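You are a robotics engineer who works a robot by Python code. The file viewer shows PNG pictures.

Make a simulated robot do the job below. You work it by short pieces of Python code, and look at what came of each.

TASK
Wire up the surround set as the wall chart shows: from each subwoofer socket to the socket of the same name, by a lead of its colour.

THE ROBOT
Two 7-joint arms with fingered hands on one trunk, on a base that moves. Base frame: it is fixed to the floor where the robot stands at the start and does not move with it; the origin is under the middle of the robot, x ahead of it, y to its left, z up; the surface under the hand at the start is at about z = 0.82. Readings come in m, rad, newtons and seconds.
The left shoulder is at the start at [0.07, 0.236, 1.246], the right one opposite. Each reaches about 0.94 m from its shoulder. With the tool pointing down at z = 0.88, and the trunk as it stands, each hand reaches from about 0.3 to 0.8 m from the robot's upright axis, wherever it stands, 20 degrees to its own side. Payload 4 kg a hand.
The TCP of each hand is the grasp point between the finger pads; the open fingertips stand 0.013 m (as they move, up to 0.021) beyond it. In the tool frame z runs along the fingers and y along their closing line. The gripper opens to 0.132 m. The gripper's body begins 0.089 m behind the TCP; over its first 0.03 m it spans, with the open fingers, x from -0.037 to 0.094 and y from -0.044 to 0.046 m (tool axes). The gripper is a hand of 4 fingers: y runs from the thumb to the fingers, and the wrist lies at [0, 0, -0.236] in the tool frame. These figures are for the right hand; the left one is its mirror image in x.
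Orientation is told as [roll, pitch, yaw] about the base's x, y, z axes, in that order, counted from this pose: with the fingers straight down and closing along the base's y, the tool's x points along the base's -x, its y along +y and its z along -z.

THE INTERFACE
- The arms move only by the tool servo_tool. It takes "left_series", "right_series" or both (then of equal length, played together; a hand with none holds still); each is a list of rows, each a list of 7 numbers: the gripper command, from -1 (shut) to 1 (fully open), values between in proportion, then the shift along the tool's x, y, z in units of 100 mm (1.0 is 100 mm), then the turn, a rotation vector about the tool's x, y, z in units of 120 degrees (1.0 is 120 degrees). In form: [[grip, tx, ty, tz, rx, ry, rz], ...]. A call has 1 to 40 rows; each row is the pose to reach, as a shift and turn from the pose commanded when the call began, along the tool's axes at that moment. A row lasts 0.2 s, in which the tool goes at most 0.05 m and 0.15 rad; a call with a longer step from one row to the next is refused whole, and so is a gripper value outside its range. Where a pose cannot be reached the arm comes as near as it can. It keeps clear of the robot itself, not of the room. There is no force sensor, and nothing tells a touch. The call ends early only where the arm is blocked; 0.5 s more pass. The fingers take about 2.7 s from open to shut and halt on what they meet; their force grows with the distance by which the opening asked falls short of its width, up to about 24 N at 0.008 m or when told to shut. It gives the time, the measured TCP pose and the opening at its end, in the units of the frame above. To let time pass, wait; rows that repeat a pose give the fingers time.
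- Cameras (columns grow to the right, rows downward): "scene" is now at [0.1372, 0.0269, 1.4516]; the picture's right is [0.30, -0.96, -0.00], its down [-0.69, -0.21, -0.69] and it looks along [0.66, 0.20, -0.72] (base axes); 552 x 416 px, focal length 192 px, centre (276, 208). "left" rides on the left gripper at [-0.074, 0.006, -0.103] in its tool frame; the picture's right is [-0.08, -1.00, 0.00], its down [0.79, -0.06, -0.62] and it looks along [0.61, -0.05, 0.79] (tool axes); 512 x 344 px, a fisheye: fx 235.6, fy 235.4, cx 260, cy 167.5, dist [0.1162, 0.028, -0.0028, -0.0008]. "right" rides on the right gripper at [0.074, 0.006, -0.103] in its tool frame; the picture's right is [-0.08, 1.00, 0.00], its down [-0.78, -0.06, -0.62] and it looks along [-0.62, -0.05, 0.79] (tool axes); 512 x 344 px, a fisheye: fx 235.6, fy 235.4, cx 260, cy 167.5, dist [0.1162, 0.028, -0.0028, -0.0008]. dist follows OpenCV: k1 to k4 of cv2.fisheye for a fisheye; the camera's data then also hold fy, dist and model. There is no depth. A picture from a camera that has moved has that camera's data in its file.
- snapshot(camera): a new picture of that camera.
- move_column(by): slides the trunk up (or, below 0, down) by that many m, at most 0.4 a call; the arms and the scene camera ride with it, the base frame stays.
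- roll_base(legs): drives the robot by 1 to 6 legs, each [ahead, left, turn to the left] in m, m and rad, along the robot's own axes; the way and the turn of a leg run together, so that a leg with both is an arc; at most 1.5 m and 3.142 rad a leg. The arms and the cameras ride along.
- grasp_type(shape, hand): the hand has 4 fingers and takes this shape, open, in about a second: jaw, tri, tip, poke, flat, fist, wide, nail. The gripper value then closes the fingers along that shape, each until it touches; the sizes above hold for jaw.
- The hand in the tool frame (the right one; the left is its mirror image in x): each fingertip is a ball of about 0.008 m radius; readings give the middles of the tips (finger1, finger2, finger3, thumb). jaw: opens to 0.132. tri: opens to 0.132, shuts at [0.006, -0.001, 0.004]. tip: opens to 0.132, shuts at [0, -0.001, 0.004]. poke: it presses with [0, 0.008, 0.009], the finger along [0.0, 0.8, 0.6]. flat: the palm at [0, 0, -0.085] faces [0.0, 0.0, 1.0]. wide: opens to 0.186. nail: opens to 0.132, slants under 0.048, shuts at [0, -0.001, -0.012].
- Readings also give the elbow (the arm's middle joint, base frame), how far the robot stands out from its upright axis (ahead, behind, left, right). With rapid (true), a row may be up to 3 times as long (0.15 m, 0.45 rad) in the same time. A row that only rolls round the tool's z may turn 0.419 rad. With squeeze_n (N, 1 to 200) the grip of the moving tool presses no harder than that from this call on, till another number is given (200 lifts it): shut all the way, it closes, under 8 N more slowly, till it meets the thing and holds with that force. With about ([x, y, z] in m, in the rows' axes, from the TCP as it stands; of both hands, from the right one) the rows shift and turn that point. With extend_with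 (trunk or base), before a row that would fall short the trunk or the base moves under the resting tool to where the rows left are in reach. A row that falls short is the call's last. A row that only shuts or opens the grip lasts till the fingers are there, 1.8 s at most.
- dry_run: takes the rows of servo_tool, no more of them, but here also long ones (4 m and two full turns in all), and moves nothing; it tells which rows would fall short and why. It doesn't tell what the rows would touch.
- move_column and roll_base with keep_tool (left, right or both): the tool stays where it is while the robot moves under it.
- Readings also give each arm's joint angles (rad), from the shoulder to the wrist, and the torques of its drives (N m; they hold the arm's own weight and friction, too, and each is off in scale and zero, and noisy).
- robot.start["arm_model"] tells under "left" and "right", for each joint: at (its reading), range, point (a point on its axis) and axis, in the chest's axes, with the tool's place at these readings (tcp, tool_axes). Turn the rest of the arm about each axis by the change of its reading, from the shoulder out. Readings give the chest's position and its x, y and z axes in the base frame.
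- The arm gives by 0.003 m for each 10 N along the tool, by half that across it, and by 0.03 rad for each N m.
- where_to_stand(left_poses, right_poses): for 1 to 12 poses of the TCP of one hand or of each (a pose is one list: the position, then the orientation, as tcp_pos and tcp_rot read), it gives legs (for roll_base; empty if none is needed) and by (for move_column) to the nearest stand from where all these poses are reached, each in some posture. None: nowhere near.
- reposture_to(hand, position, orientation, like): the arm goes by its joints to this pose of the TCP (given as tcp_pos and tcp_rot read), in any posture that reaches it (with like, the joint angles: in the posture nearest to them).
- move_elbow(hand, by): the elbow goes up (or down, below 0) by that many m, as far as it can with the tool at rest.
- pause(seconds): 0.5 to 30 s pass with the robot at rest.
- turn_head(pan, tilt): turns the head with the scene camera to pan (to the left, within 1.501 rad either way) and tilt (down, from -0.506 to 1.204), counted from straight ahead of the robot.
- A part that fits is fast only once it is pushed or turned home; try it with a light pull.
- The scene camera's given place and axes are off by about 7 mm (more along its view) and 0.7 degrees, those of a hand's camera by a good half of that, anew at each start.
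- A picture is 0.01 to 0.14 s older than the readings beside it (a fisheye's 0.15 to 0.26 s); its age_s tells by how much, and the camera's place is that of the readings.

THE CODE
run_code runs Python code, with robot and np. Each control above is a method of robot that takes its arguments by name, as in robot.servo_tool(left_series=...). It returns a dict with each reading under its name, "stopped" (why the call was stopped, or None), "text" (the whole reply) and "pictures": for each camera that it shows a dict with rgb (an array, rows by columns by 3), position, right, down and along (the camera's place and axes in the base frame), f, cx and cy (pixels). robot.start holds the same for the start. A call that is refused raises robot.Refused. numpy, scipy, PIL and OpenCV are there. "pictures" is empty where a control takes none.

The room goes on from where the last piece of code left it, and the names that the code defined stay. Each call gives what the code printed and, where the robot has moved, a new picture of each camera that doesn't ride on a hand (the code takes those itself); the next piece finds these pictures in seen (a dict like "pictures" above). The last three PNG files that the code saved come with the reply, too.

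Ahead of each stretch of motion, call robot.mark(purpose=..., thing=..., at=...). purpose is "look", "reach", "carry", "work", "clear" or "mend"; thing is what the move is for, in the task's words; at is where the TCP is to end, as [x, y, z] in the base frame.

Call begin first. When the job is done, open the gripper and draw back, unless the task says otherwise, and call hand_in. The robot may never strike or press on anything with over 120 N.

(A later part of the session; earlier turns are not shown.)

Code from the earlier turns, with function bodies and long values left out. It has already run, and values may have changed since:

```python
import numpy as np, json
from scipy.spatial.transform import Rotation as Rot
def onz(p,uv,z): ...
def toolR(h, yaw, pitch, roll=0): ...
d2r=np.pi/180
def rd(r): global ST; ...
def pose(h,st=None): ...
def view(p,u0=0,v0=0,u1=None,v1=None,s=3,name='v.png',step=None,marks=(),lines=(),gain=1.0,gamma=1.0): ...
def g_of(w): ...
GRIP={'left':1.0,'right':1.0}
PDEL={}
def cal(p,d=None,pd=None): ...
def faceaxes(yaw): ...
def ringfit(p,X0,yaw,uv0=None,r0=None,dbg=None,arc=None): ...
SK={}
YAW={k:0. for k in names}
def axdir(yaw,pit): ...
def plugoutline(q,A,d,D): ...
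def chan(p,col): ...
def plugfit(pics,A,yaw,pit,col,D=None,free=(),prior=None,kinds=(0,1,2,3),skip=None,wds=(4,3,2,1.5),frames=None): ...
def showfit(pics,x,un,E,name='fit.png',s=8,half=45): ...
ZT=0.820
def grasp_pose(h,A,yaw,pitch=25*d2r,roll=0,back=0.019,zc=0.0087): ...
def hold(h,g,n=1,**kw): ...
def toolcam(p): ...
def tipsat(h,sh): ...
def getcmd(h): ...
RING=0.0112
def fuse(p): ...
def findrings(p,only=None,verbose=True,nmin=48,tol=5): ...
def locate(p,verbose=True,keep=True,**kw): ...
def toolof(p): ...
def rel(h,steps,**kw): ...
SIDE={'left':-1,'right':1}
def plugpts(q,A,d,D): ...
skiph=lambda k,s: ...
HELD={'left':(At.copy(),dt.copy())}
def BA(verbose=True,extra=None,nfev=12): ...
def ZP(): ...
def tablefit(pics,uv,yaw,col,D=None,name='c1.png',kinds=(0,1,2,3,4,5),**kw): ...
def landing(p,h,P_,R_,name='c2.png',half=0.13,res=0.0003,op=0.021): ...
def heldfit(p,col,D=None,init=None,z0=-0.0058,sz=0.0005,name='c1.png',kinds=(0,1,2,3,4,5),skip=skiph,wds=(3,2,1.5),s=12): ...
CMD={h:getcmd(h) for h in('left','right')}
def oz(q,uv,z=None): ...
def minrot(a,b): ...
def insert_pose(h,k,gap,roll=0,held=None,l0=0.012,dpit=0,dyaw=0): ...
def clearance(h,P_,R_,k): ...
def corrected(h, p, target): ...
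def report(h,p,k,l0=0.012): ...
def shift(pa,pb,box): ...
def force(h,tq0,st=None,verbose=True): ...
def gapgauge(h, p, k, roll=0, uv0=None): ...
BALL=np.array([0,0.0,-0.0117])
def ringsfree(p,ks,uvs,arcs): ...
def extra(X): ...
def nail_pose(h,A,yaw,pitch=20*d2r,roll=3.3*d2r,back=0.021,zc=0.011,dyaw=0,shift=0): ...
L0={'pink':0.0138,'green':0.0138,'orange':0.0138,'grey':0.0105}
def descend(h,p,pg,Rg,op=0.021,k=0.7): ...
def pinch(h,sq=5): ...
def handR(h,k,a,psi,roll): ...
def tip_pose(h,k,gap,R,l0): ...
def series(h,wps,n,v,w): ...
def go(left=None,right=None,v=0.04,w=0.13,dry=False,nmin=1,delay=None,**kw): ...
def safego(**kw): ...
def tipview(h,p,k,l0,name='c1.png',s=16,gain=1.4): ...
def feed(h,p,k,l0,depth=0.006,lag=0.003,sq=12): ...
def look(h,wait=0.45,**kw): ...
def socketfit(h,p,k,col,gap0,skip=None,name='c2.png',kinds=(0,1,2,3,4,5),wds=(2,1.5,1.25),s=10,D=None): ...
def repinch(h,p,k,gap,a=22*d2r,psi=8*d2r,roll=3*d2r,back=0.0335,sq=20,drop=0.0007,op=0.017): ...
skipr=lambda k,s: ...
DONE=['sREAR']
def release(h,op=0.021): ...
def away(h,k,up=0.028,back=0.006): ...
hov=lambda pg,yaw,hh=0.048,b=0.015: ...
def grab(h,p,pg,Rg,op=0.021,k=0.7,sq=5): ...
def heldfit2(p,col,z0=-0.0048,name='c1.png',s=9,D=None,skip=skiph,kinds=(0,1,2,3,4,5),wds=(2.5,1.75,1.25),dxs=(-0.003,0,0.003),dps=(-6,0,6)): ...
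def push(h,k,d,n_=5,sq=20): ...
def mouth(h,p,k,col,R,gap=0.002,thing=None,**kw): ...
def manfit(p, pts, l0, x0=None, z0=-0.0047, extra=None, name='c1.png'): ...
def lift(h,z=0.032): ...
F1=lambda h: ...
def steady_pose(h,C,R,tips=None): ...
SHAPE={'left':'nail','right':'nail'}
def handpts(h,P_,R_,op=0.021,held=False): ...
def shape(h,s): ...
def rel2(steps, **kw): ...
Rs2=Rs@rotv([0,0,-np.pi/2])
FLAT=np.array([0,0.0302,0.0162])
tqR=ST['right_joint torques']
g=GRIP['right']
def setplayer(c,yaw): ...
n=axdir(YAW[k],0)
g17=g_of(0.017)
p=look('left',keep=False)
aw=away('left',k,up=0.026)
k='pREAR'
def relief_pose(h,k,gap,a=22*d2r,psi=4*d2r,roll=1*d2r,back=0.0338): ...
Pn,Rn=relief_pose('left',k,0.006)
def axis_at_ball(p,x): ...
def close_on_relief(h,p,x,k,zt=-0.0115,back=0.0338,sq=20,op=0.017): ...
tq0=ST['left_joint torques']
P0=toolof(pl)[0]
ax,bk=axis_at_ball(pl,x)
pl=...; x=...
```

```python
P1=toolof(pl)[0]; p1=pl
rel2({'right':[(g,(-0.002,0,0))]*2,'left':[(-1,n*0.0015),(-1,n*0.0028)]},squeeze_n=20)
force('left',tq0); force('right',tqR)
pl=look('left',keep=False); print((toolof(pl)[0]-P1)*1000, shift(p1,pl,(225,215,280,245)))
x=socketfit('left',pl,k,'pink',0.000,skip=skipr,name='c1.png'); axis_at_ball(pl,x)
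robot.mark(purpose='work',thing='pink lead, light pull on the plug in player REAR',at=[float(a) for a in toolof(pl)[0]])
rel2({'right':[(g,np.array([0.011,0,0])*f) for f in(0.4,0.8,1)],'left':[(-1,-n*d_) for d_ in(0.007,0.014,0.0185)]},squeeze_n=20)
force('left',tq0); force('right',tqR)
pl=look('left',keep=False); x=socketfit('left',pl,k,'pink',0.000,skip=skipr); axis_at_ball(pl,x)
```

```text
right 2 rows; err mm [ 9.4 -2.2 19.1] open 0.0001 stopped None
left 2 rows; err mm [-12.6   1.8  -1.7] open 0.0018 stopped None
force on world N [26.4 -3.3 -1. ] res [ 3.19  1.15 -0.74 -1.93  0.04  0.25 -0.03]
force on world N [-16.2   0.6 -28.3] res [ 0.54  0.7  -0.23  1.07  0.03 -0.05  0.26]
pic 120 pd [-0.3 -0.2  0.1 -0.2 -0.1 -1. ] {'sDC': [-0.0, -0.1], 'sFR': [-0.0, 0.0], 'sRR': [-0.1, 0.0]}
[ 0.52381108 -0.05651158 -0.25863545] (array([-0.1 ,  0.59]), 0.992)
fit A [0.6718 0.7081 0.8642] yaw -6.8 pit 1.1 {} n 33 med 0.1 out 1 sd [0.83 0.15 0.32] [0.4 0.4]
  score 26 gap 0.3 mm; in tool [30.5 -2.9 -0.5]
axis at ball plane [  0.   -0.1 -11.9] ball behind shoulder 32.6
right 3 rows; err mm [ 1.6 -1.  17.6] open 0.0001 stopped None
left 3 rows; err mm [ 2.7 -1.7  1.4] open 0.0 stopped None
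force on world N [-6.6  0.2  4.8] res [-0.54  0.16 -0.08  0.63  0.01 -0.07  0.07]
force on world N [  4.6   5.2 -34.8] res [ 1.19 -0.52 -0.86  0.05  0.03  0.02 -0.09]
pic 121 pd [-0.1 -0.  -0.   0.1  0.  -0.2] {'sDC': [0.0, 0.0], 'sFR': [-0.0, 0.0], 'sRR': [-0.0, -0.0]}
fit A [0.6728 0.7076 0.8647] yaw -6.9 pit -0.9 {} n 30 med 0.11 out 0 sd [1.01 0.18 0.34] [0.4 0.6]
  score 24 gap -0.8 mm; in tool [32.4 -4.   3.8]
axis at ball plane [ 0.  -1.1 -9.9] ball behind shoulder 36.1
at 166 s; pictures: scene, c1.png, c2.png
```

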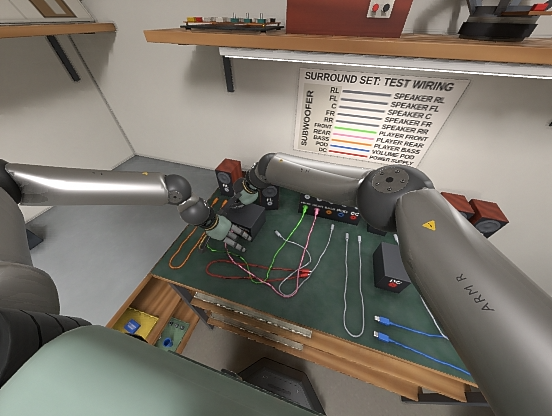

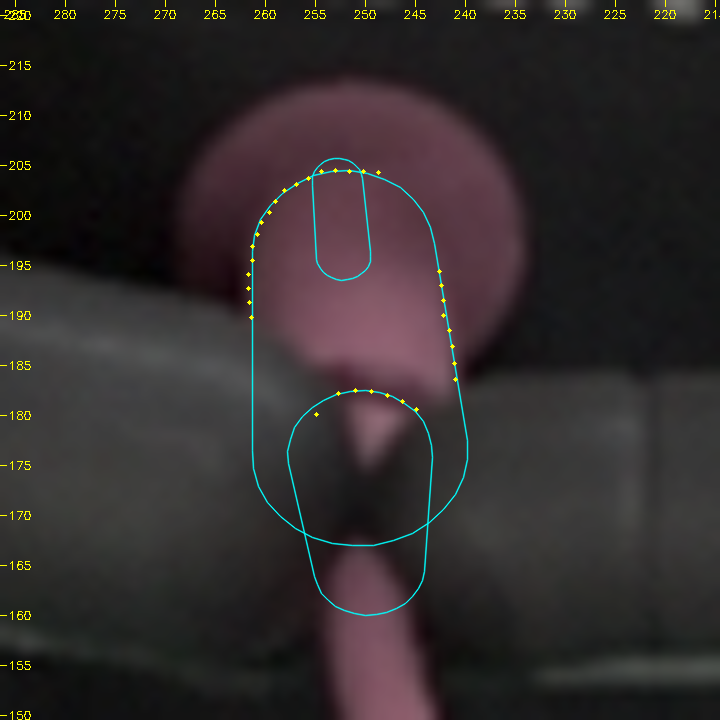

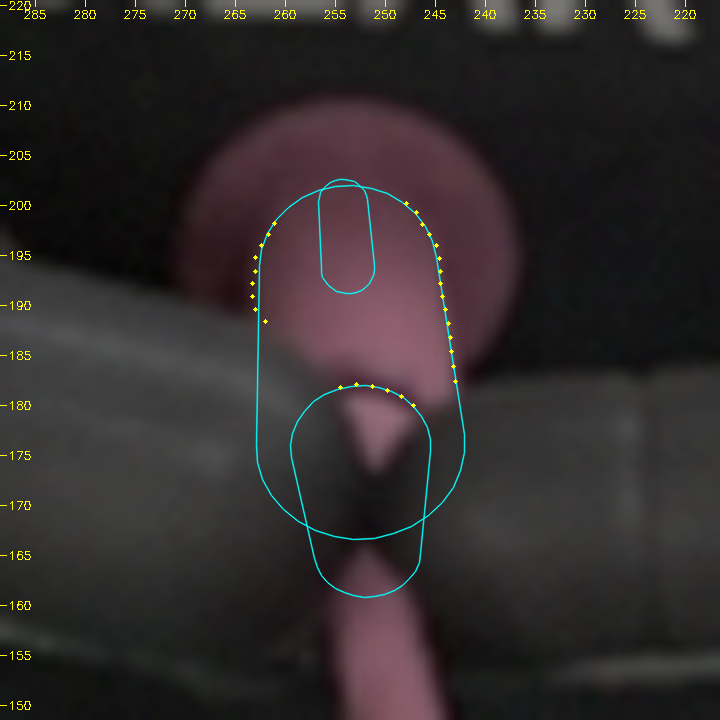

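```python
DONE.append('pREAR')
aw=away('left',k,up=0.03)
robot.mark(purpose='clear',thing='pink lead, plug in player REAR',at=[0.66,0.84,0.99])
rel('left',[(g_of(0.021),n*0.003)])
aw=away('left',k,up=0.03); Ro=toolR('left',8*d2r,16*d2r,SIDE['left']*3.3*d2r)
safego(left=[aw,(aw[0]+np.array([-0.01,0.03,0.05]),aw[1]),(np.array([0.66,0.85,0.985]),Ro)])
robot.mark(purpose='mend',thing='player, back toward its first place',at=[float(a) for a in pose('right')[0]+np.array([-0.025,-0.01,0])])
D_=np.array([-0.037,-0.016,-0.003])
rel('right',[(g,D_*f) for f in(0.15,0.32,0.49,0.66,0.83,1.0)]+[(g,D_+np.array([0.008,0.003,0.012]))],squeeze_n=200); force('right',tqR)
pr=look('right',keep=False); view(pr,s=2,name='c2.png',gamma=0.8)
pl=look('left',wait=0,keep=False); view(pl,s=2,name='v.png',gamma=0.8)
```

```text
left 1 rows; err mm [ 0.1 -1.   1.5] mrad [-3.  1. -4.] open 0.0214 tq [18.26, -0.65, 8.0, 2.01, 0.7, -0.15, -0.12] stopped None
8 rows; every row is in reach
left
left 8 rows; err mm [-0.2 -1.  -1.7] mrad [-1. -5. -4.] open 0.0205 tq [18.56, -3.97, 9.42, 0.27, 0.7, -0.13, -0.14] stopped None
right 7 rows; err mm [ 7.1  3.7 10.1] mrad [ 12. -21. -10.] open 0.0001 tq [8.23, -4.32, 1.22, 6.5, -3.44, 3.53, 0.37] stopped None
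right cmd [0.7199 0.7142 0.9302] [-6.6490e-01 -1.0000e-03  2.7935e+00] res 0.0009 meas [0.7272, 0.7175, 0.9404] [-0.684, 0.017, 2.786] 1.0
force on world N [-12.   -6.6 -14.7] res [-0.12 -0.12  0.39  0.29 -0.03 -0.05  0.1 ]
pic 122 no rings
pic 123 pd [-0.8 -0.2  0.3 -0.6  0.5  0.1] {'pFRONT': [0.0, -0.2], 'pREAR': [-0.0, -0.0], 'pBASS': [-0.1, 0.0], 'RL': [0.3, 0.1]}
at 172 s; pictures: scene, c2.png, v.png
```

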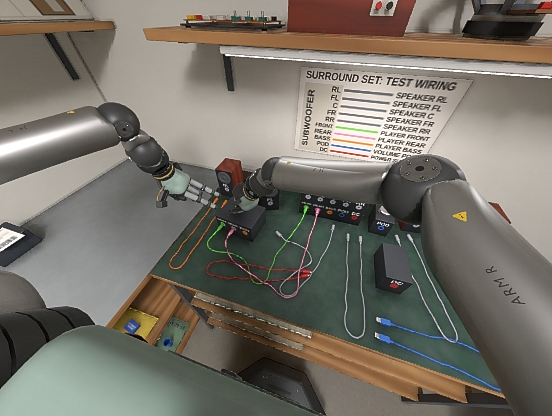

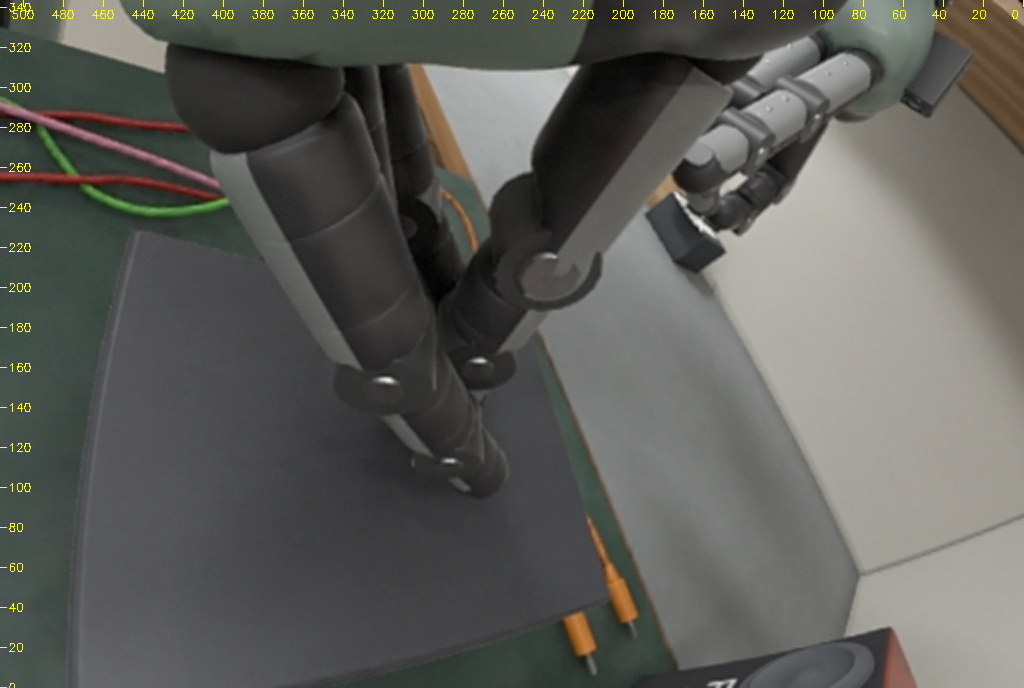

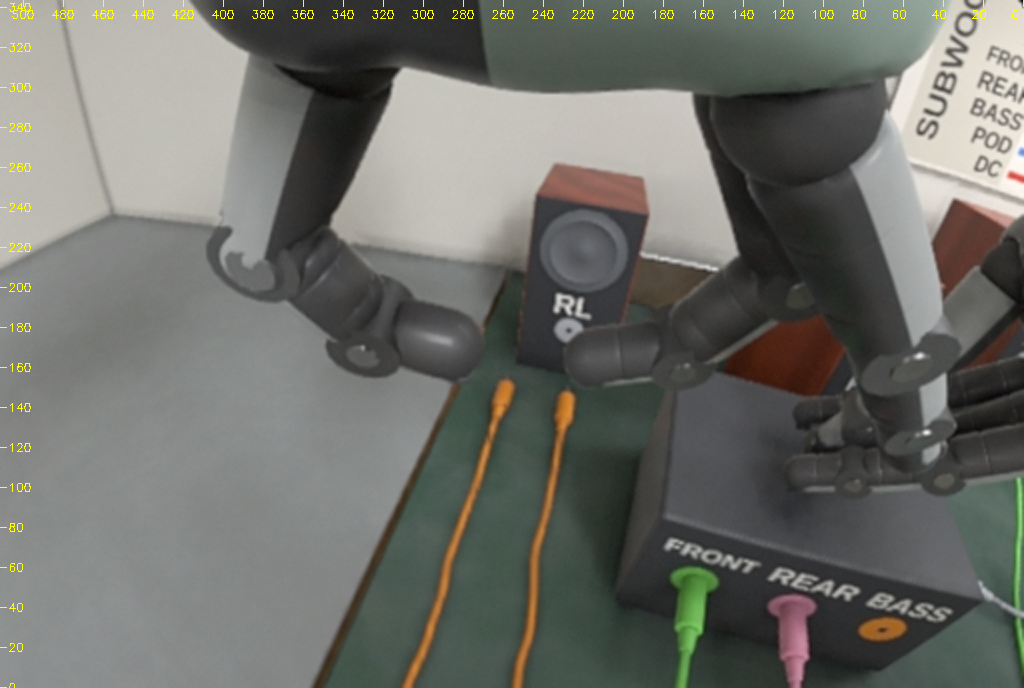

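```python
Rh=toolR('left',10*d2r,16*d2r,SIDE['left']*3.3*d2r)
Ph=np.array([0.827,0.848,0.889])-Rh@BALL
print({k_:(c*1000).round(0).tolist() for k_,(c,r) in handpts('left',Ph,Rh).items()})
PR=np.array([0.715,0.655,0.904+0.008+0.028])-Rs2@FLAT
lw=[(Ph+np.array([-0.05,0.005,0.06]),Rh),(Ph+np.array([0,0,0.03]),Rh)]
rw=[(CMD['right'][0]+np.array([0.006,0.002,0.03]),Rs2),(PR,Rs2)]
robot.mark(purpose='reach',thing='orange lead, plug for player BASS',at=[0.82,0.832,0.83])
safego(left=lw,right=rw,delay={'left':2})
pl=look('left',keep=False); view(pl,s=2,name='v.png',gamma=0.8)
or2=tablefit([pl],np.array([0.842,0.832,ZT+0.006]),0,'orange')
landing(pl,'left',Ph,Rh)
```

```text
{'th': [823.0, 868.0, 889.0], 'thD': [818.0, 886.0, 896.0], 'thP': [807.0, 902.0, 921.0], 'f2': [830.0, 830.0, 889.0], 'f2D': [831.0, 811.0, 898.0], 'f2P': [827.0, 792.0, 925.0], 'f1': [823.0, 744.0, 889.0], 'f1D': [817.0, 756.0, 900.0], 'f3': [866.0, 752.0, 901.0], 'f3D': [861.0, 765.0, 913.0], 'f3P': [848.0, 793.0, 938.0], 'f3K': [830.0, 823.0, 977.0], 'cam': [728.0, 828.0, 958.0]}
9 rows; every row is in reach
left
  least gap between hands 0.025
left 9 rows; err mm [-0.8 -0.2 -0.2] mrad [-6.  1. -7.] open 0.0205 tq [28.04, -1.31, 7.88, -2.38, 0.75, 0.12, -0.14] stopped None
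right 9 rows; err mm [ 1.  -0.6 -1.7] mrad [-2. -0. -4.] open 0.0001 tq [20.74, 0.74, 9.89, -2.05, 0.85, 0.11, 0.21] stopped None
pic 124 pd [-0.4  0.1 -0.4  0.   0.6  0.1] {'RL': [0.0, -0.1]}
fit A [0.8381 0.8323 0.8257] yaw 0.6 pit 0.2 {} n 79 med 0.15 out 6 sd [0.25 0.06 0.28] [0.2 0.6]
bottoms mm: th 58.9  thD 65.9  thP 88.7  f2 61.1  f2D 69.7  f2P 95.2  f1 60.5  f1D 71.1  f3 73.2  f3D 83.7  f3P 108.4  f3K 143.0  cam 116.4
at 175 s; pictures: scene, v.png, c1.png, c2.png
```

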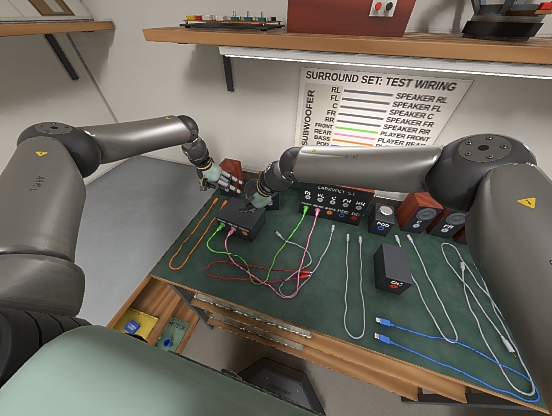

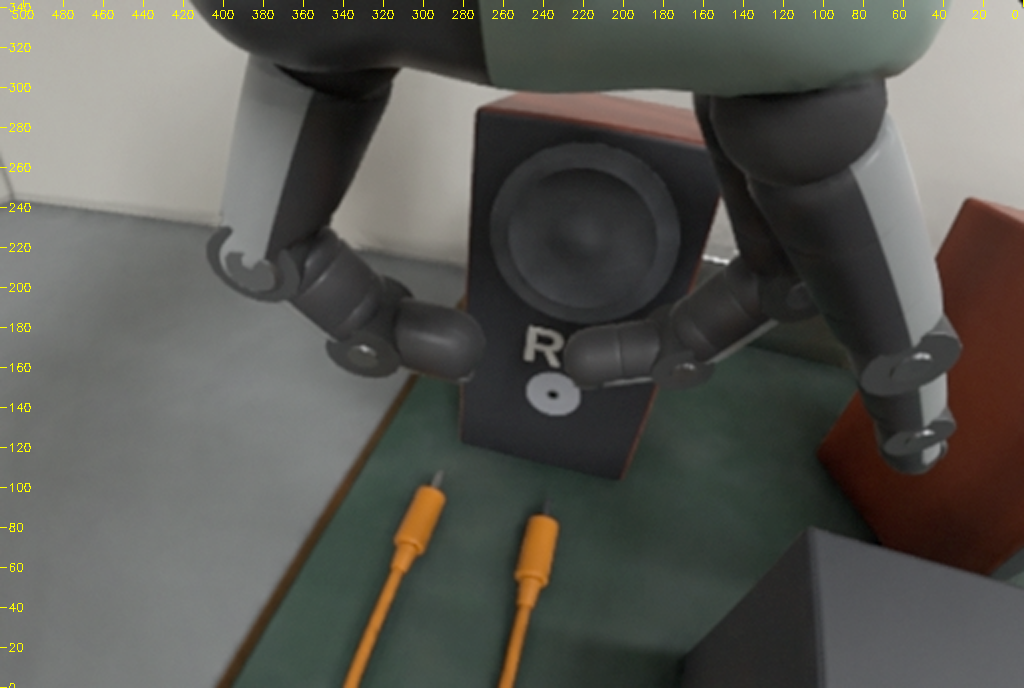

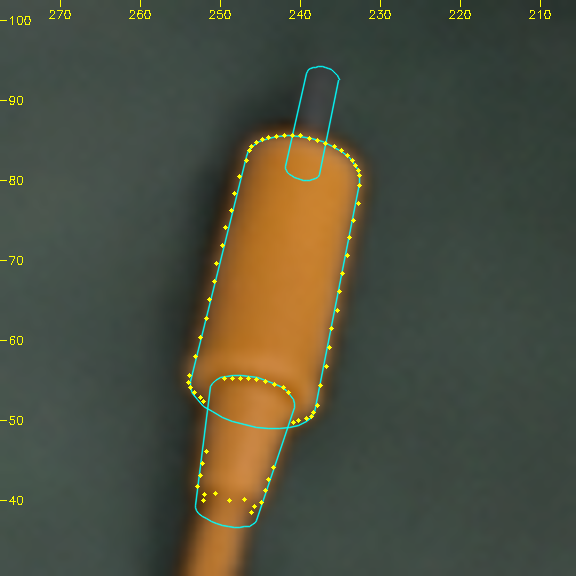

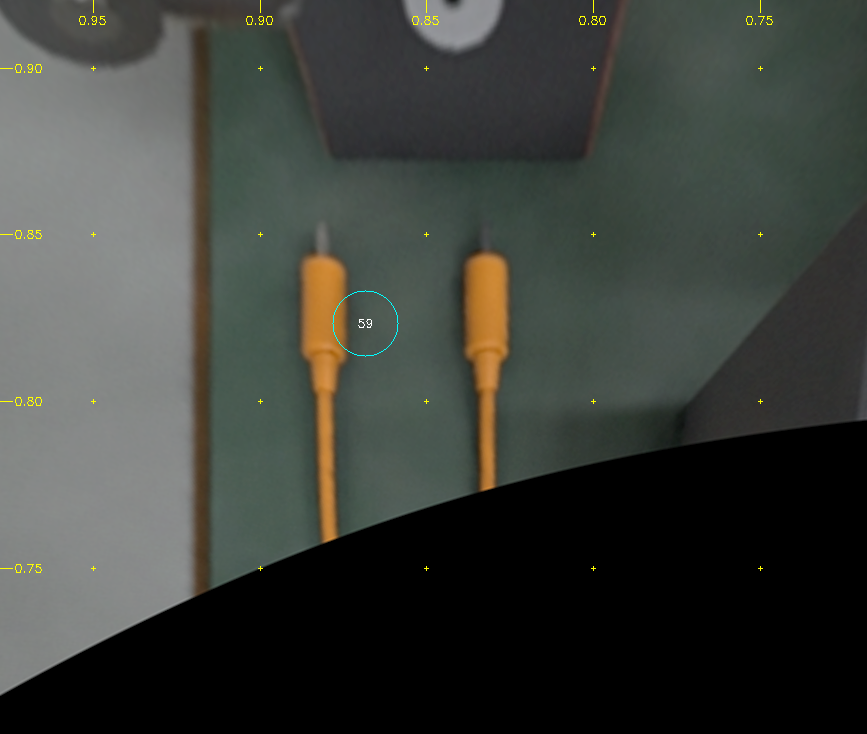

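```python
pg,Rg=nail_pose('left',or2[:3],or2[3],pitch=18*d2r,dyaw=9*d2r,back=0.0215); ph=hov(pg,or2[3],0.052,0.004)
robot.mark(purpose='mend',thing='player, back toward its first place',at=[float(a) for a in Ph+np.array([-0.040,-0.008,0])])
gL=GRIP['left']; c0=CMD['left'][0]; D_=np.array([-0.040,-0.008,0]); d0=Ph-c0
rv=Rot.from_matrix(Rg@Rh.T).as_rotvec()
rel('left',[(gL,d0*0.5),(gL,d0),(gL,d0+D_*0.2),(gL,d0+D_*0.42),(gL,d0+D_*0.64),(gL,d0+D_*0.85),(gL,d0+D_),(gL,(d0+D_)*0.5+(ph-c0)*0.5,rv*0.5),(gL,ph-c0,rv)])
pl=look('left',keep=False); view(pl,s=2,name='v.png',gamma=0.8)
or2=tablefit([pl],or2[:3],or2[3],'orange')
pr=look('right',wait=0,keep=False); view(pr,s=2,name='c2.png',gamma=0.8)
```

```text
left 9 rows; err mm [-1.8 -1.1 -1.1] mrad [-8.  0.  0.] open 0.0202 tq [28.09, -0.36, 8.25, -1.08, 0.85, -0.08, -0.15] stopped None
pic 125 pd [ 0.3 -0.4  0.4 -0.1 -0.5 -0.4] {'RL': [-0.1, 0.1]}
fit A [0.8383 0.8323 0.8256] yaw 0.1 pit -0.4 {} n 77 med 0.12 out 4 sd [0.33 0.06 0.27] [0.1 0.4]
pic 126 no rings
at 177 s; pictures: scene, v.png, c1.png, c2.png
```

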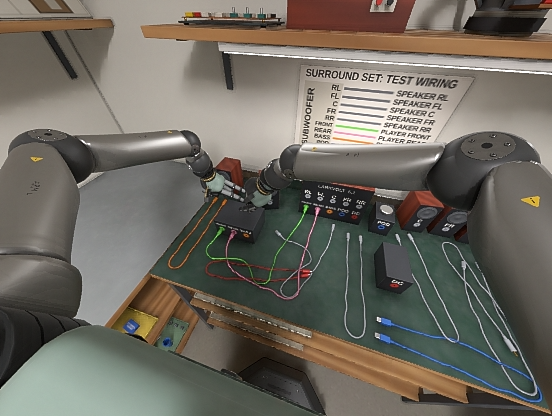

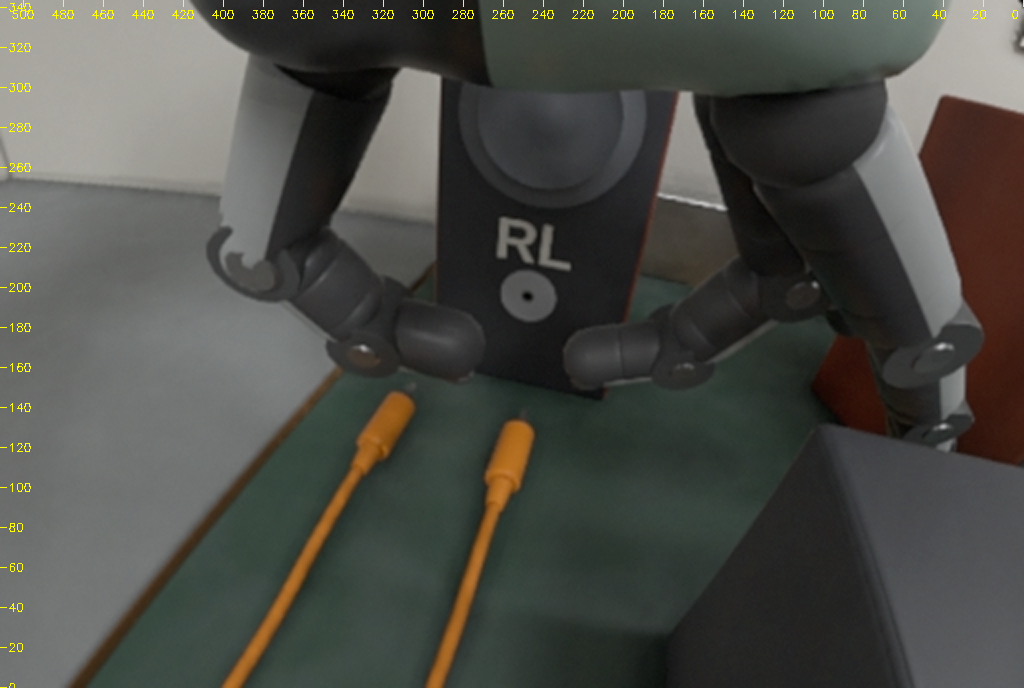

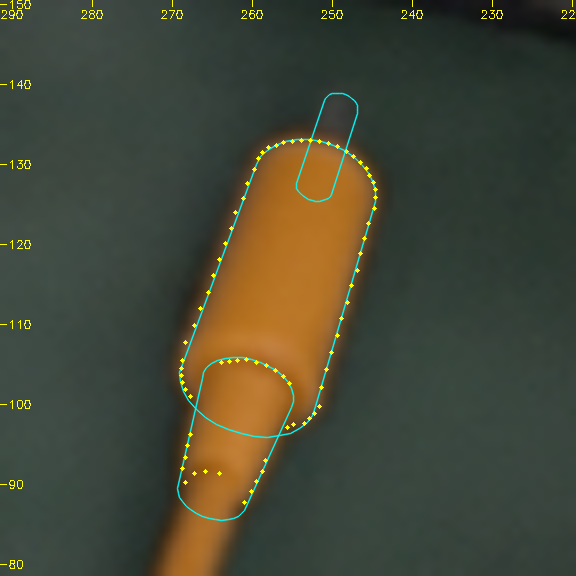

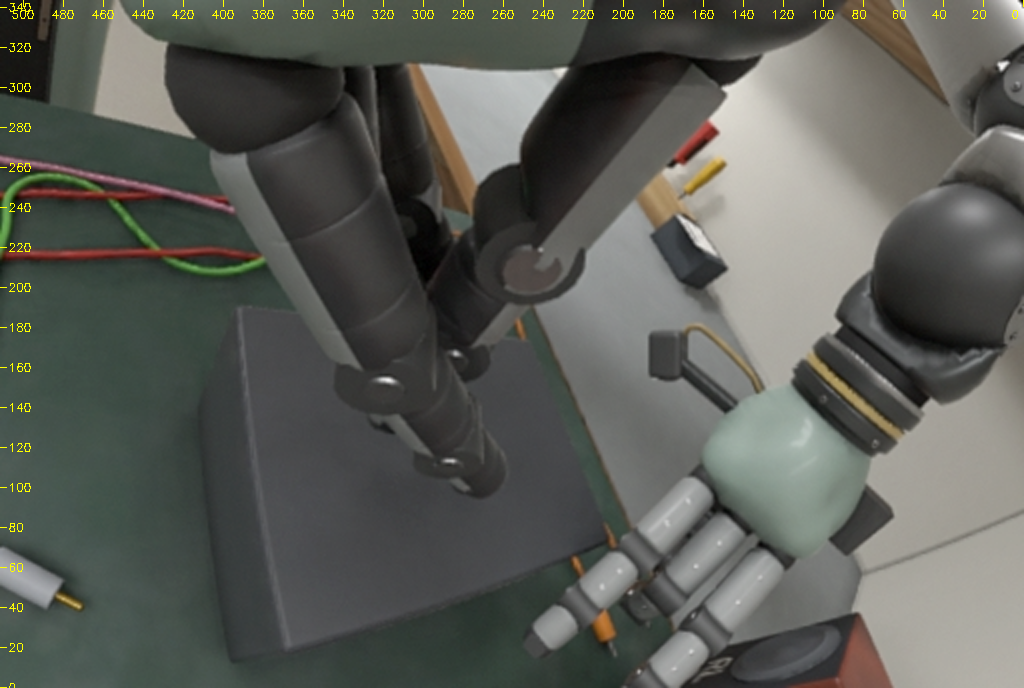

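```python
q=cal(pr)
C={nm:onz(q,uv,0.904) for nm,uv in (('BL',(207.5,71)),('FR',(392,190)),('BR',(368.5,19)),('FL',(247,173)))}
for nm,v in C.items(): print(nm,v.round(4))
print('L cam BL',onz(cal(pl),(98,130.5),0.904).round(4),onz(cal(pl),(177,28),ZT).round(4))
ctr=np.mean([C[a] for a in C],0); d=(C['BL']-C['BR'])+(C['FL']-C['FR']); d2=(C['BL']-C['FL'])+(C['BR']-C['FR'])
yw=0.5*(-np.arctan2(d[0],d[1])+np.arctan2(d2[1],d2[0])); print(ctr,yw/d2r,-np.arctan2(d[0],d[1])/d2r)
setplayer((ctr-axdir(yw,0)*0.0605)[:2],yw); print(SK['pREAR'],SK['_0pREAR'])
def boxdist(c,ctr,yaw,hx,hy,top):
    n_,e1,_=faceaxes(yaw); v=np.array([abs((c-ctr)@n_)-hx,abs((c-ctr)@e1)-hy,c[2]-top]); return np.linalg.norm(np.maximum(v,0))+min(v.max(),0)
def links(h,P_,R_,op=0.021,held=False):
    H=handpts(h,P_,R_,op,held); out=dict(H)
    if SHAPE[h]=='nail':
        sx=SIDE[h]; o=R_@np.array([sx*0.046,0,0]); H=dict(H); H['f1P']=(H['f3P'][0]+o,0.010); H['f1K']=(H['f3K'][0]+o,0.012); H['f2K']=(H['f3K'][0]+o/2,0.012); H['thK']=(P_+R_@np.array([0,-0.032,-0.098]),0.013); out=dict(H)
        for f in('th','f1','f2','f3'):
            for a,b in(('D','P'),('P','K')):
                for t in(0.33,0.67): out[f+a+b+str(t)[2]]=(H[f+a][0]*(1-t)+H[f+b][0]*t,H[f+a][1])
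    for x_ in(-0.025,0.025):
        for y_ in(-0.03,0.03):
            for z_ in(-0.105,-0.14): out['body%.0f,%.0f,%.0f'%(x_*SIDE[h]*1000,y_*1000,z_*1000)]=(P_+R_@np.array([x_,y_,z_]),0.016)
    return out
def boxes():
    B={}
    for kk,hx,hy,top in(('pREAR',0.06,0.08,0.904),('sBASS',0.07,0.13,0.99),('RL',0.04,0.04,0.97),('FL',0.04,0.04,0.97),('C',0.04,0.04,0.97),('FR',0.04,0.04,0.97),('RR',0.04,0.04,0.97),('POD',0.035,0.035,0.914),('DC',0.06,0.04,0.904)):
        B[kk]=(SK[kk]+axdir(YAW[kk],0)*(hx+0.0005),YAW[kk],hx,hy,top)
    return B
def clear(h,P_,R_,op=0.021,held=False,nshow=5):
    out=[]
    for kk,b in boxes().items():
        dd=sorted((boxdist(c,*b)-r,nm) for nm,(c,r) in links(h,P_,R_,op,held).items())
        if dd[0][0]<0.03: out.append(kk+': '+' '.join('%s %.0f'%(nm,d*1000) for d,nm in dd[:3]))
    print('clear',' | '.join(out))
for dy in(3,6,9):
    pg,Rg=nail_pose('left',or2[:3],or2[3],pitch=18*d2r,dyaw=dy*d2r,back=0.0215); clear('left',pg,Rg)
landing(pl,'left',pg,Rg)
```

```text
BL [0.7788 0.7697 0.904 ]
FR [0.6564 0.619  0.904 ]
BR [0.7728 0.616  0.904 ]
FL [0.6601 0.776  0.904 ]
L cam BL [0.7746 0.7728 0.904 ] [0.7775 0.7734 0.82  ]
[0.71704007 0.69517047 0.904     ] -2.0320579475195135 -1.8016551724442826
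[0.65657811 0.69731572 0.8643    ] [0.65944585 0.70473231 0.86427872]
clear pREAR: f1P -4 f1PK3 0 f1DP6 0
clear pREAR: f1P -1 f1PK3 -1 f1DP6 4
clear pREAR: f1PK3 -1 f1P 2 f1PK6 7
bottoms mm: th 0.6  thD 7.5  thP 30.0  f2 2.8  f2D 11.3  f2P 36.6  f1 1.5  f1D 11.9  f3 15.6  f3D 26.1  f3P 50.5  f3K 84.6  cam 54.5
at 177 s; pictures: c2.png
```

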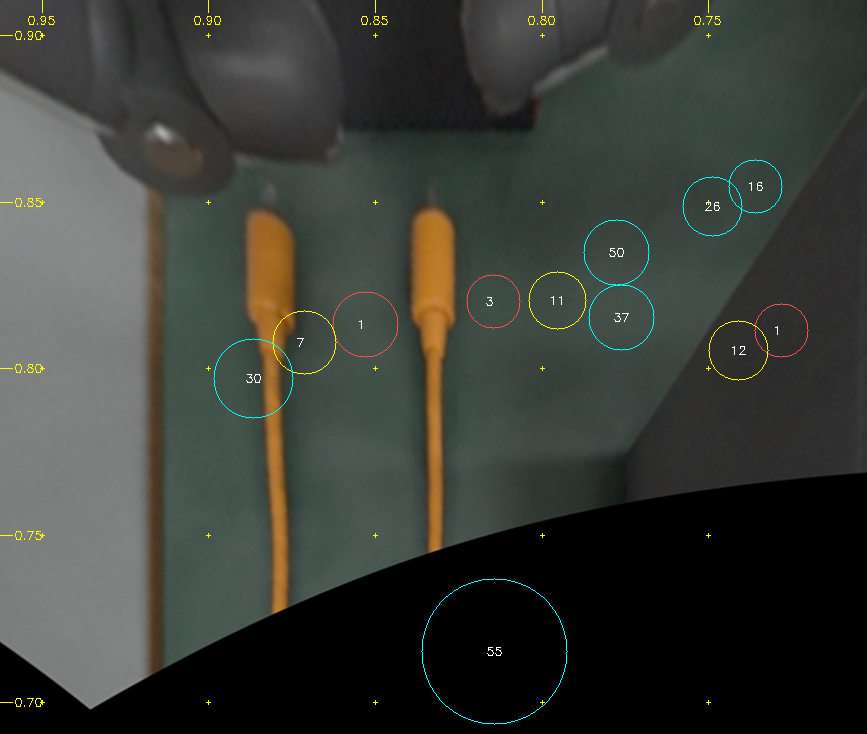

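```python
pg,Rg=nail_pose('left',or2[:3],or2[3],pitch=15*d2r,dyaw=8*d2r,back=0.020,roll=2.6*d2r); clear('left',pg,Rg)
robot.mark(purpose='reach',thing='orange lead, plug for player BASS',at=[float(a) for a in pg])
grab('left',pl,pg,Rg,op=0.020)
robot.mark(purpose='carry',thing='orange lead, plug for player BASS',at=[float(a) for a in pg+np.array([0,0,0.05])])
rel('left',[(-1,(0,0,0.007)),(-1,(0.001,0.002,0.02)),(-1,(0.001,0.006,0.045))],squeeze_n=5)
HELD['left']=(np.array([0.0178,-0.002,0.0]),np.array([np.cos(13*d2r),0.03,np.sin(13*d2r)]))
pl=look('left',keep=False); x=heldfit2(pl,'orange'); view(pl,s=2,name='v.png',gamma=0.8)
```

```text
clear pREAR: f1PK3 1 f1P 4 f1PK6 8
left grab: err [ 1.8 -1.9  2. ] open 0.0067 stopped None [[-0.0232, 0.0937, -0.005], [-0.0001, 0.0095, -0.0107], [0.0237, 0.0864, 0.0003], [-0.0001, -0.015, -0.0127]]
left 3 rows; err mm [ 2.6 -0.6 -2.4] mrad [-5. -0.  0.] open 0.0055 tq [28.0, -0.83, 6.97, -2.11, 0.67, -0.01, -0.07] stopped None
pic 127 pd [-0.2  1.  -0.3  0.3  0.3  0.7] {'RL': [0.1, -0.0]}
held: score 40 of 52; in tool [17.9 -0.4 -1.1] rel pitch 11.4 yaw 3.3 axis at x=0 [ 0.  -1.4 -4.7]
at 182 s; pictures: scene, c1.png, v.png
```

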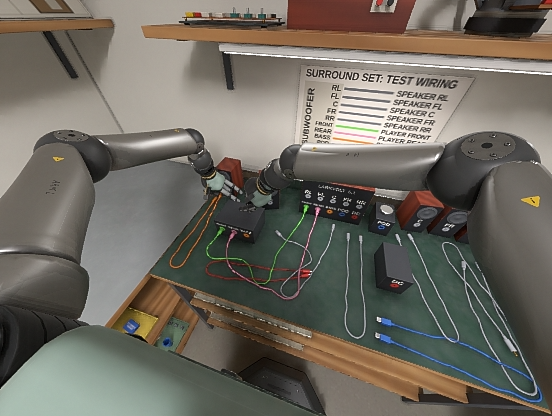

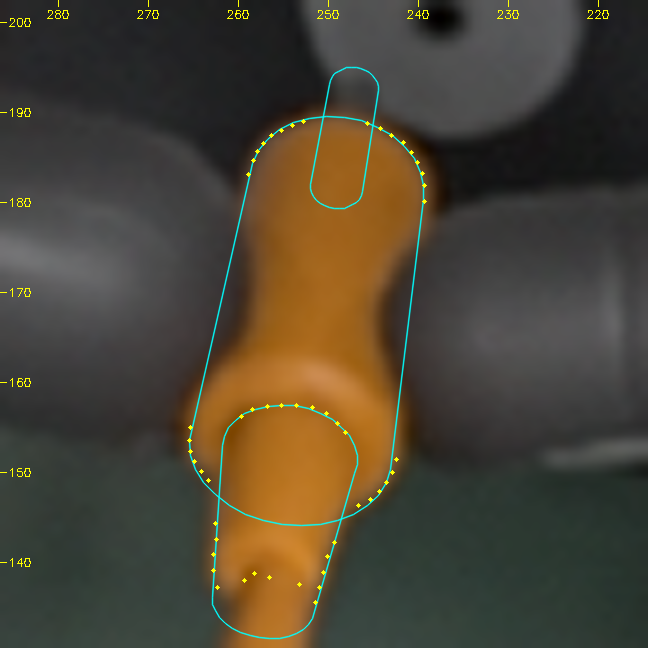

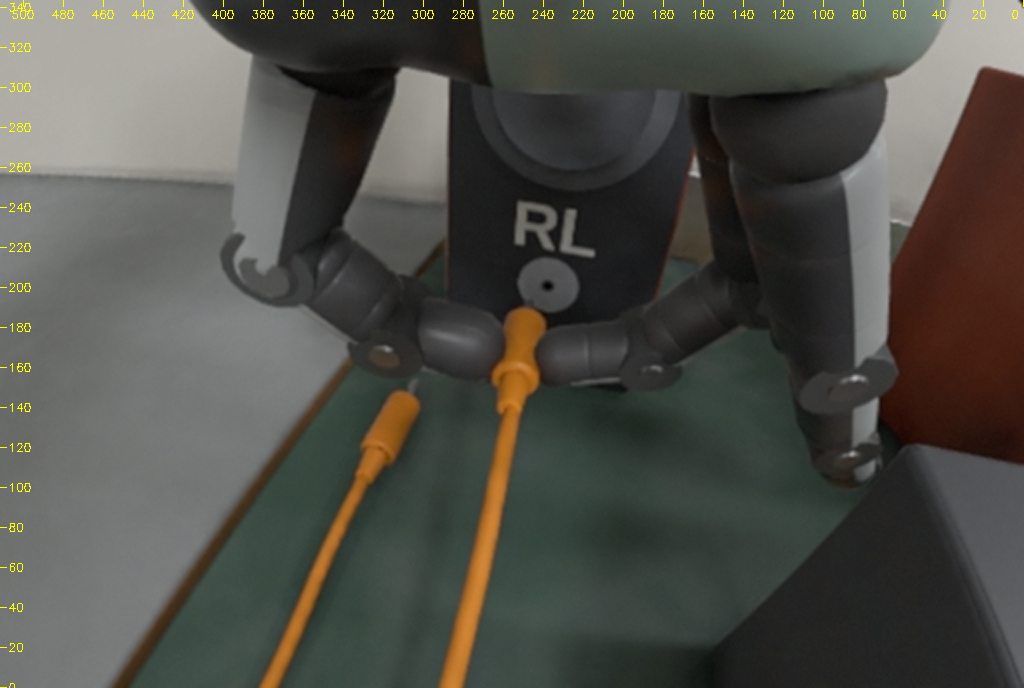

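```python
k='pBASS'
Rl_=handR('left',k,11*d2r,-2*d2r,1*d2r); tp=tip_pose('left',k,0.016,Rl_,L0['orange'])
clear('left',*tip_pose('left',k,-0.007,Rl_,L0['orange']),0.0055,True)
P_,R_=CMD['left']
lw=[(P_+np.array([-0.004,0.012,0.06]),R_),(np.array([0.68,0.83,0.96]),R_),(np.array([0.59,0.72,0.945]),Rl_),(tp[0]+np.array([-0.012,0.002,0.02]),Rl_),tp]
Cst=np.array([0.745,0.655,0.904+0.008]); Ps=Cst-Rs2@FLAT
PRESS=np.array([-0.009,-0.006,-0.019])
rw=[(Ps+np.array([0,0,0.004]),Rs2)]
robot.mark(purpose='carry',thing='orange lead, plug for player BASS',at=[float(a) for a in tp[0]])
safego(left=lw,right=rw)
tqR=ST['right_joint torques']
robot.mark(purpose='work',thing='player, to steady it',at=[float(a) for a in Ps])
rel('right',[(g,np.array([0,0,-0.005]))]+[(g,np.array([0,0,-0.004])+PRESS*f) for f in(0.35,0.7,1)],squeeze_n=200); force('right',tqR)
pl=look('left',keep=False); x=heldfit2(pl,'orange'); report('left',pl,k,L0['orange']); view(pl,s=2,name='v.png',gamma=0.8)
```

```text
clear pREAR: f3P 17 th 18 f2 18
14 rows; every row is in reach
left
  least gap between hands 0.039
left 14 rows; err mm [-0.6 -0.2  0.2] mrad [-2.  3. -3.] open 0.0049 tq [21.06, -0.09, 7.7, 1.33, 0.48, -0.13, -0.16] stopped None
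right 14 rows; err mm [-1.1  0.7  0.8] mrad [-3. -2. -2.] open 0.0001 tq [21.24, -0.38, 8.91, -1.75, 0.82, 0.27, 0.2] stopped None
right 4 rows; err mm [ 5.9 -0.3 17.2] mrad [  8. -17.  -5.] open 0.0001 tq [4.49, -5.04, -2.03, 6.32, -3.59, 2.52, 0.34] stopped None
right cmd [0.7408 0.6618 0.9246] [-6.6090e-01 -7.0000e-04  2.7935e+00] res 0.001 meas [0.7466, 0.6617, 0.9416] [-0.676, 0.013, 2.787] 2.1
force on world N [ -3.    3.7 -29.6] res [ 0.11  1.1  -0.62  0.75  0.08 -0.01  0.14]
pic 128 pd [-0.4  1.1  0.7  0.4 -0.6 -2. ] {'sC': [-0.1, -0.1], 'sDC': [-0.0, -0.0], 'sFR': [-0.1, -0.0], 'sPOD': [-0.0, -0.0], 'sRR': [0.0, 0.0], 'pBASS': [0.2, 0.1]}
held: score 37 of 51; in tool [18.  -1.5 -2.6] rel pitch 6.5 yaw 0.8 axis at x=0 [ 0.  -1.8 -4.6]
tip - socket mm: depth -18.0 left 1.6 up 3.6 | axis yaw 1.1 pitch 4.4
at 186 s; pictures: scene, c1.png, v.png
```

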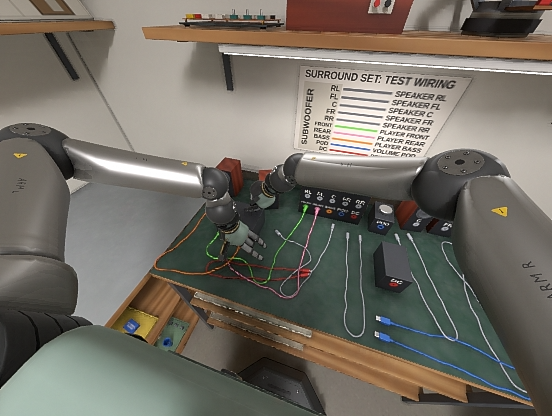

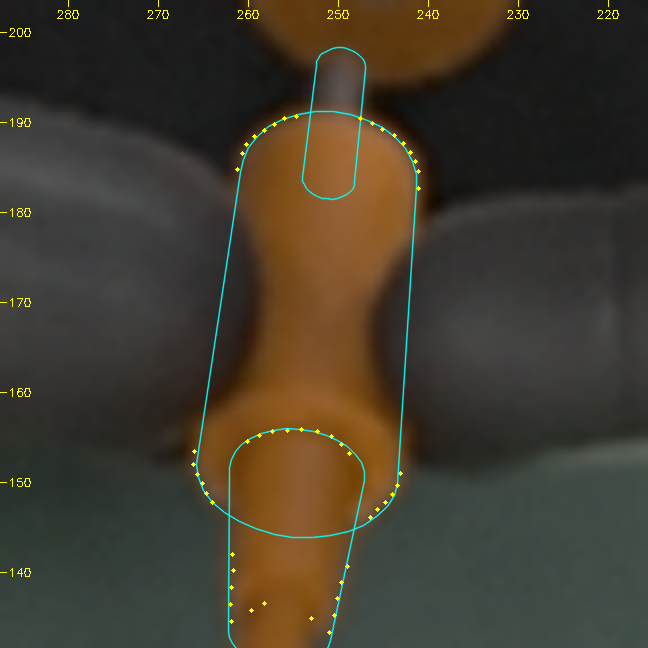

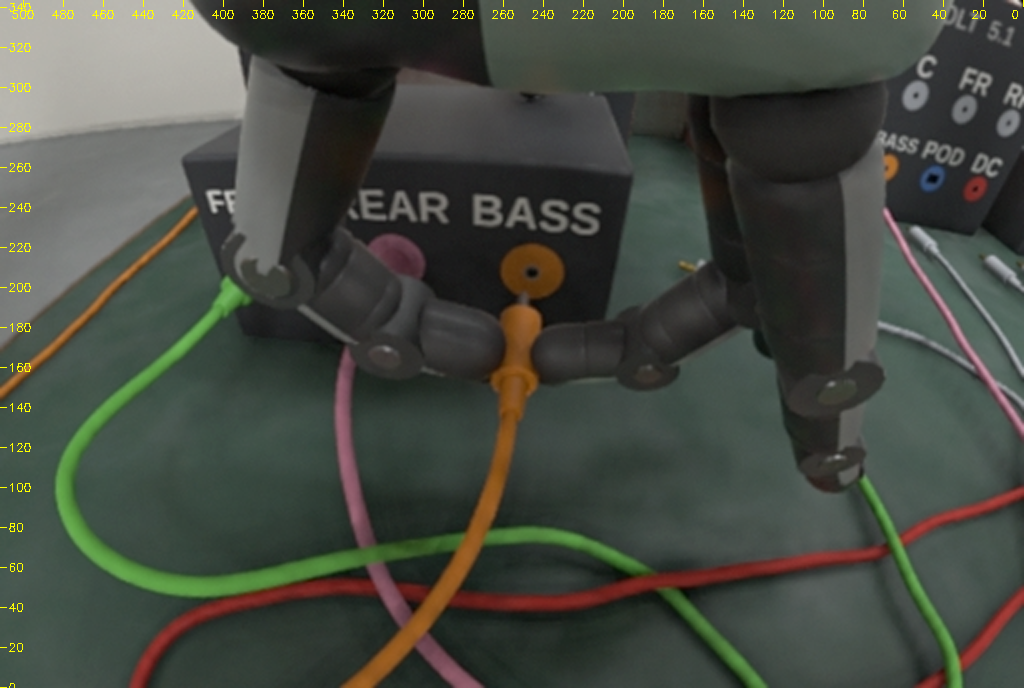

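```python
def refix(p,k,group=None,arc=None):
    # place socket k from this picture, located by the other rings only
    group=group or [k]; sv={a:SK.pop(a) for a in group}
    try: locate(p,keep=False,verbose=False)
    finally: SK.update(sv)
    uv,r_,cnt,ang=ringfit(p,SK[k],YAW[k],arc=arc); X=onz(cal(p),uv,SK[k][2]); d=X-SK[k]
    print('refix',k,(d*1000).round(1),'dist %.4f by size %.4f'%(np.linalg.norm(X-cal(p)['position']),RING/ang),'n',cnt,'pd',(PDEL[p['id']]*1000).round(1))
    return d
PG=['pFRONT','pREAR','pBASS']
d=refix(pl,k,PG)
for a in PG: SK[a]=SK[a]+d*0.8
locate(pl,keep=False); x=heldfit2(pl,'orange',name=None); report('left',pl,k,L0['orange'])
def mouth(h,p,k,col,R=None,gap=0.002,thing=None,roll=1*d2r,dyaw=0,dpit=0,kf=0.6,fit=None,**kw):
    tp=tip_pose(h,k,gap,R,L0[col]) if R is not None else insert_pose(h,k,gap,roll,l0=L0[col],dyaw=dyaw,dpit=dpit)
    c=corrected(h,p,tp); c=(tp[0]+kf*(c[0]-tp[0]),c[1])
    clear(h,tp[0]+axdir(YAW[k],0)*(gap+0.005),tp[1],0.0055,True)
    robot.mark(purpose='carry',thing=thing,at=[float(a) for a in c[0]])
    safego(**{h:[c]},v=0.012,nmin=2)
    p=look(h,keep=False); (fit or heldfit2)(p,col,**kw); report(h,p,k,L0[col]); tipview(h,p,k,L0[col],name='c2.png')
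    print(CMD[h][0],toolof(p)[0]); return p
pl=mouth('left',pl,k,'orange',thing='orange lead, plug for player BASS',dpit=0.5*d2r)
```

```text
refix pBASS [-0.5 -1.3  0. ] dist 0.1681 by size 0.1683 n 68 pd [-0.2 -0.1  0.3 -0.5 -0.6 -0.6]
pic 128 pd [-0.2  0.1  0.4 -0.3 -0.6 -0.9] {'sC': [-0.1, 0.0], 'sDC': [-0.0, -0.1], 'sFR': [-0.1, 0.0], 'sPOD': [0.0, -0.0], 'sRR': [-0.0, 0.0], 'pBASS': [0.0, 0.0]}
held: score 37 of 51; in tool [18.  -1.5 -2.6] rel pitch 6.5 yaw 0.9 axis at x=0 [ 0.  -1.8 -4.6]
tip - socket mm: depth -17.4 left 1.7 up 3.2 | axis yaw 1.1 pitch 4.4
clear pREAR: f3P 18 th 19 f2 20
3 rows; every row is in reach
left
left 3 rows; err mm [-0.  -0.4  0.4] mrad [-4. -4. -0.] open 0.0049 tq [22.49, -0.55, 7.86, 1.23, 0.42, -0.07, -0.07] stopped None
pic 129 pd [-0.4 -0.1  0.4 -0.9 -0.9 -1.1] {'sBASS': [0.0, -0.0], 'sC': [-0.1, 0.0], 'sDC': [0.0, 0.0], 'sFR': [-0.1, 0.0], 'sPOD': [0.0, 0.0], 'pBASS': [0.1, -0.0]}
held: score 34 of 53; in tool [17.9 -1.5 -2.6] rel pitch 6.4 yaw 1.0 axis at x=0 [ 0.  -1.8 -4.6]
tip - socket mm: depth -1.5 left 0.4 up 0.3 | axis yaw -0.0 pitch 0.9
[0.62192131 0.64625512 0.85911918] [0.62167417 0.64602872 0.85957763]
at 188 s; pictures: scene, c1.png, c2.png
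```

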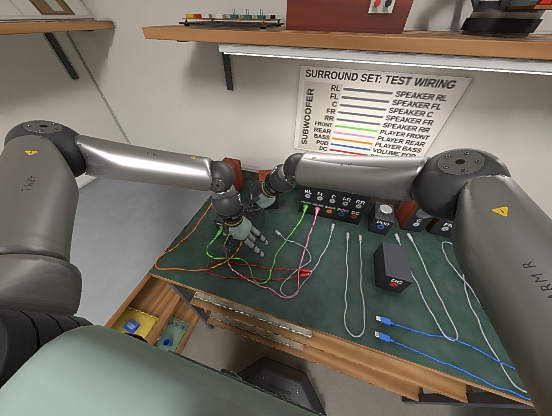

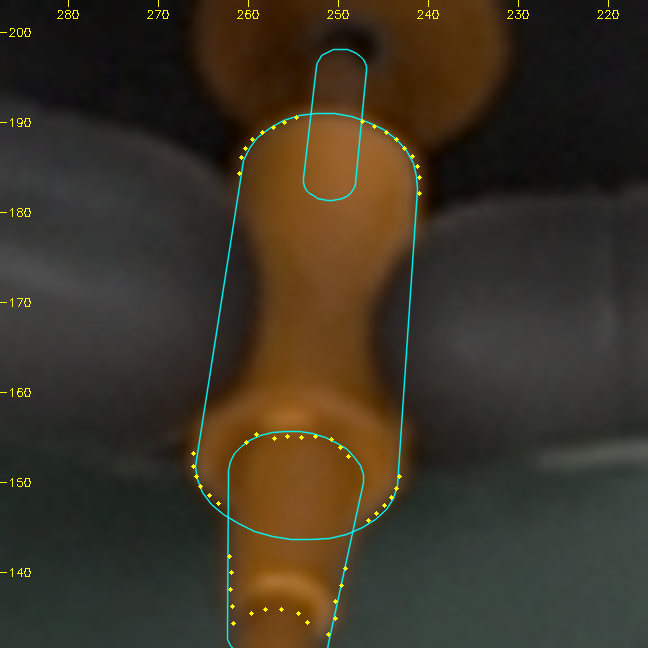

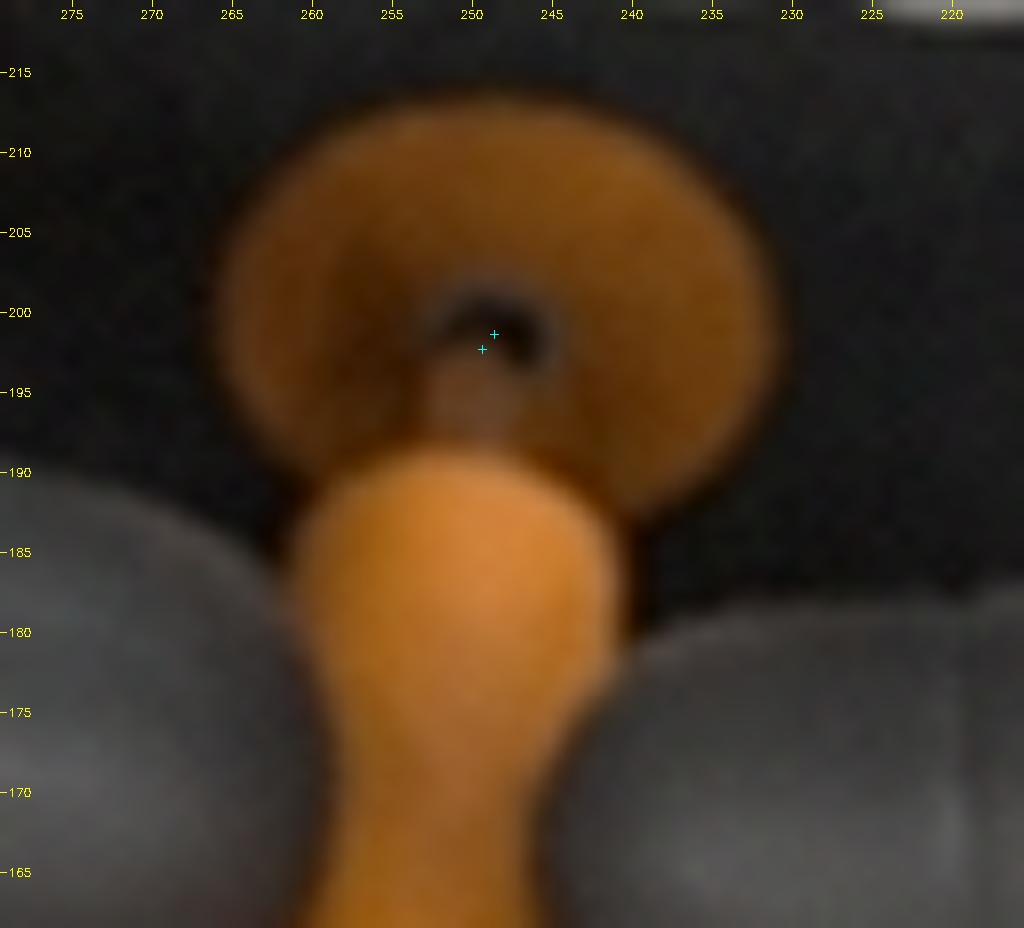

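```python
tq0=ST['left_joint torques']; n=axdir(YAW[k],0)
robot.mark(purpose='work',thing='orange lead, plug into player BASS',at=[float(a) for a in CMD['left'][0]+n*0.009])
feed('left',pl,k,L0['orange'],depth=0.0065); force('left',tq0)
pl=look('left',keep=False); x=socketfit('left',pl,k,'orange',0.0065)
print(CMD['left'][0],toolof(pl)[0]); tipview('left',pl,k,0,name='c1.png')
```

```text
left 6 rows; err mm [-1.1 -1.1  1.3] mrad [-4. -3. -0.] open 0.0042 tq [25.58, -0.44, 9.39, -1.46, 0.85, -0.87, -0.11] stopped None
force on world N [3.7 0.6 2.6] res [ 0.57 -0.05 -0.16 -1.21  0.01  0.11 -0.04]
pic 130 pd [-0.3 -0.2  0.3 -0.3 -0.4 -0.9] {'sBASS': [0.2, -0.1], 'sC': [-0.1, 0.1], 'sDC': [-0.0, -0.1], 'sFR': [-0.1, 0.1], 'sPOD': [0.0, 0.0]}
fit A [0.6493 0.6461 0.8639] yaw -2.2 pit 1.9 {} n 52 med 0.11 out 0 sd [0.43 0.05 0.31] [0.1 0.5]
  score 41 gap 5.1 mm; in tool [18.7 -1.3 -1.9]
[0.63288414 0.64542701 0.85933479] [0.63099814 0.64499251 0.85971803]
at 190 s; pictures: scene, c2.png, c1.png
```

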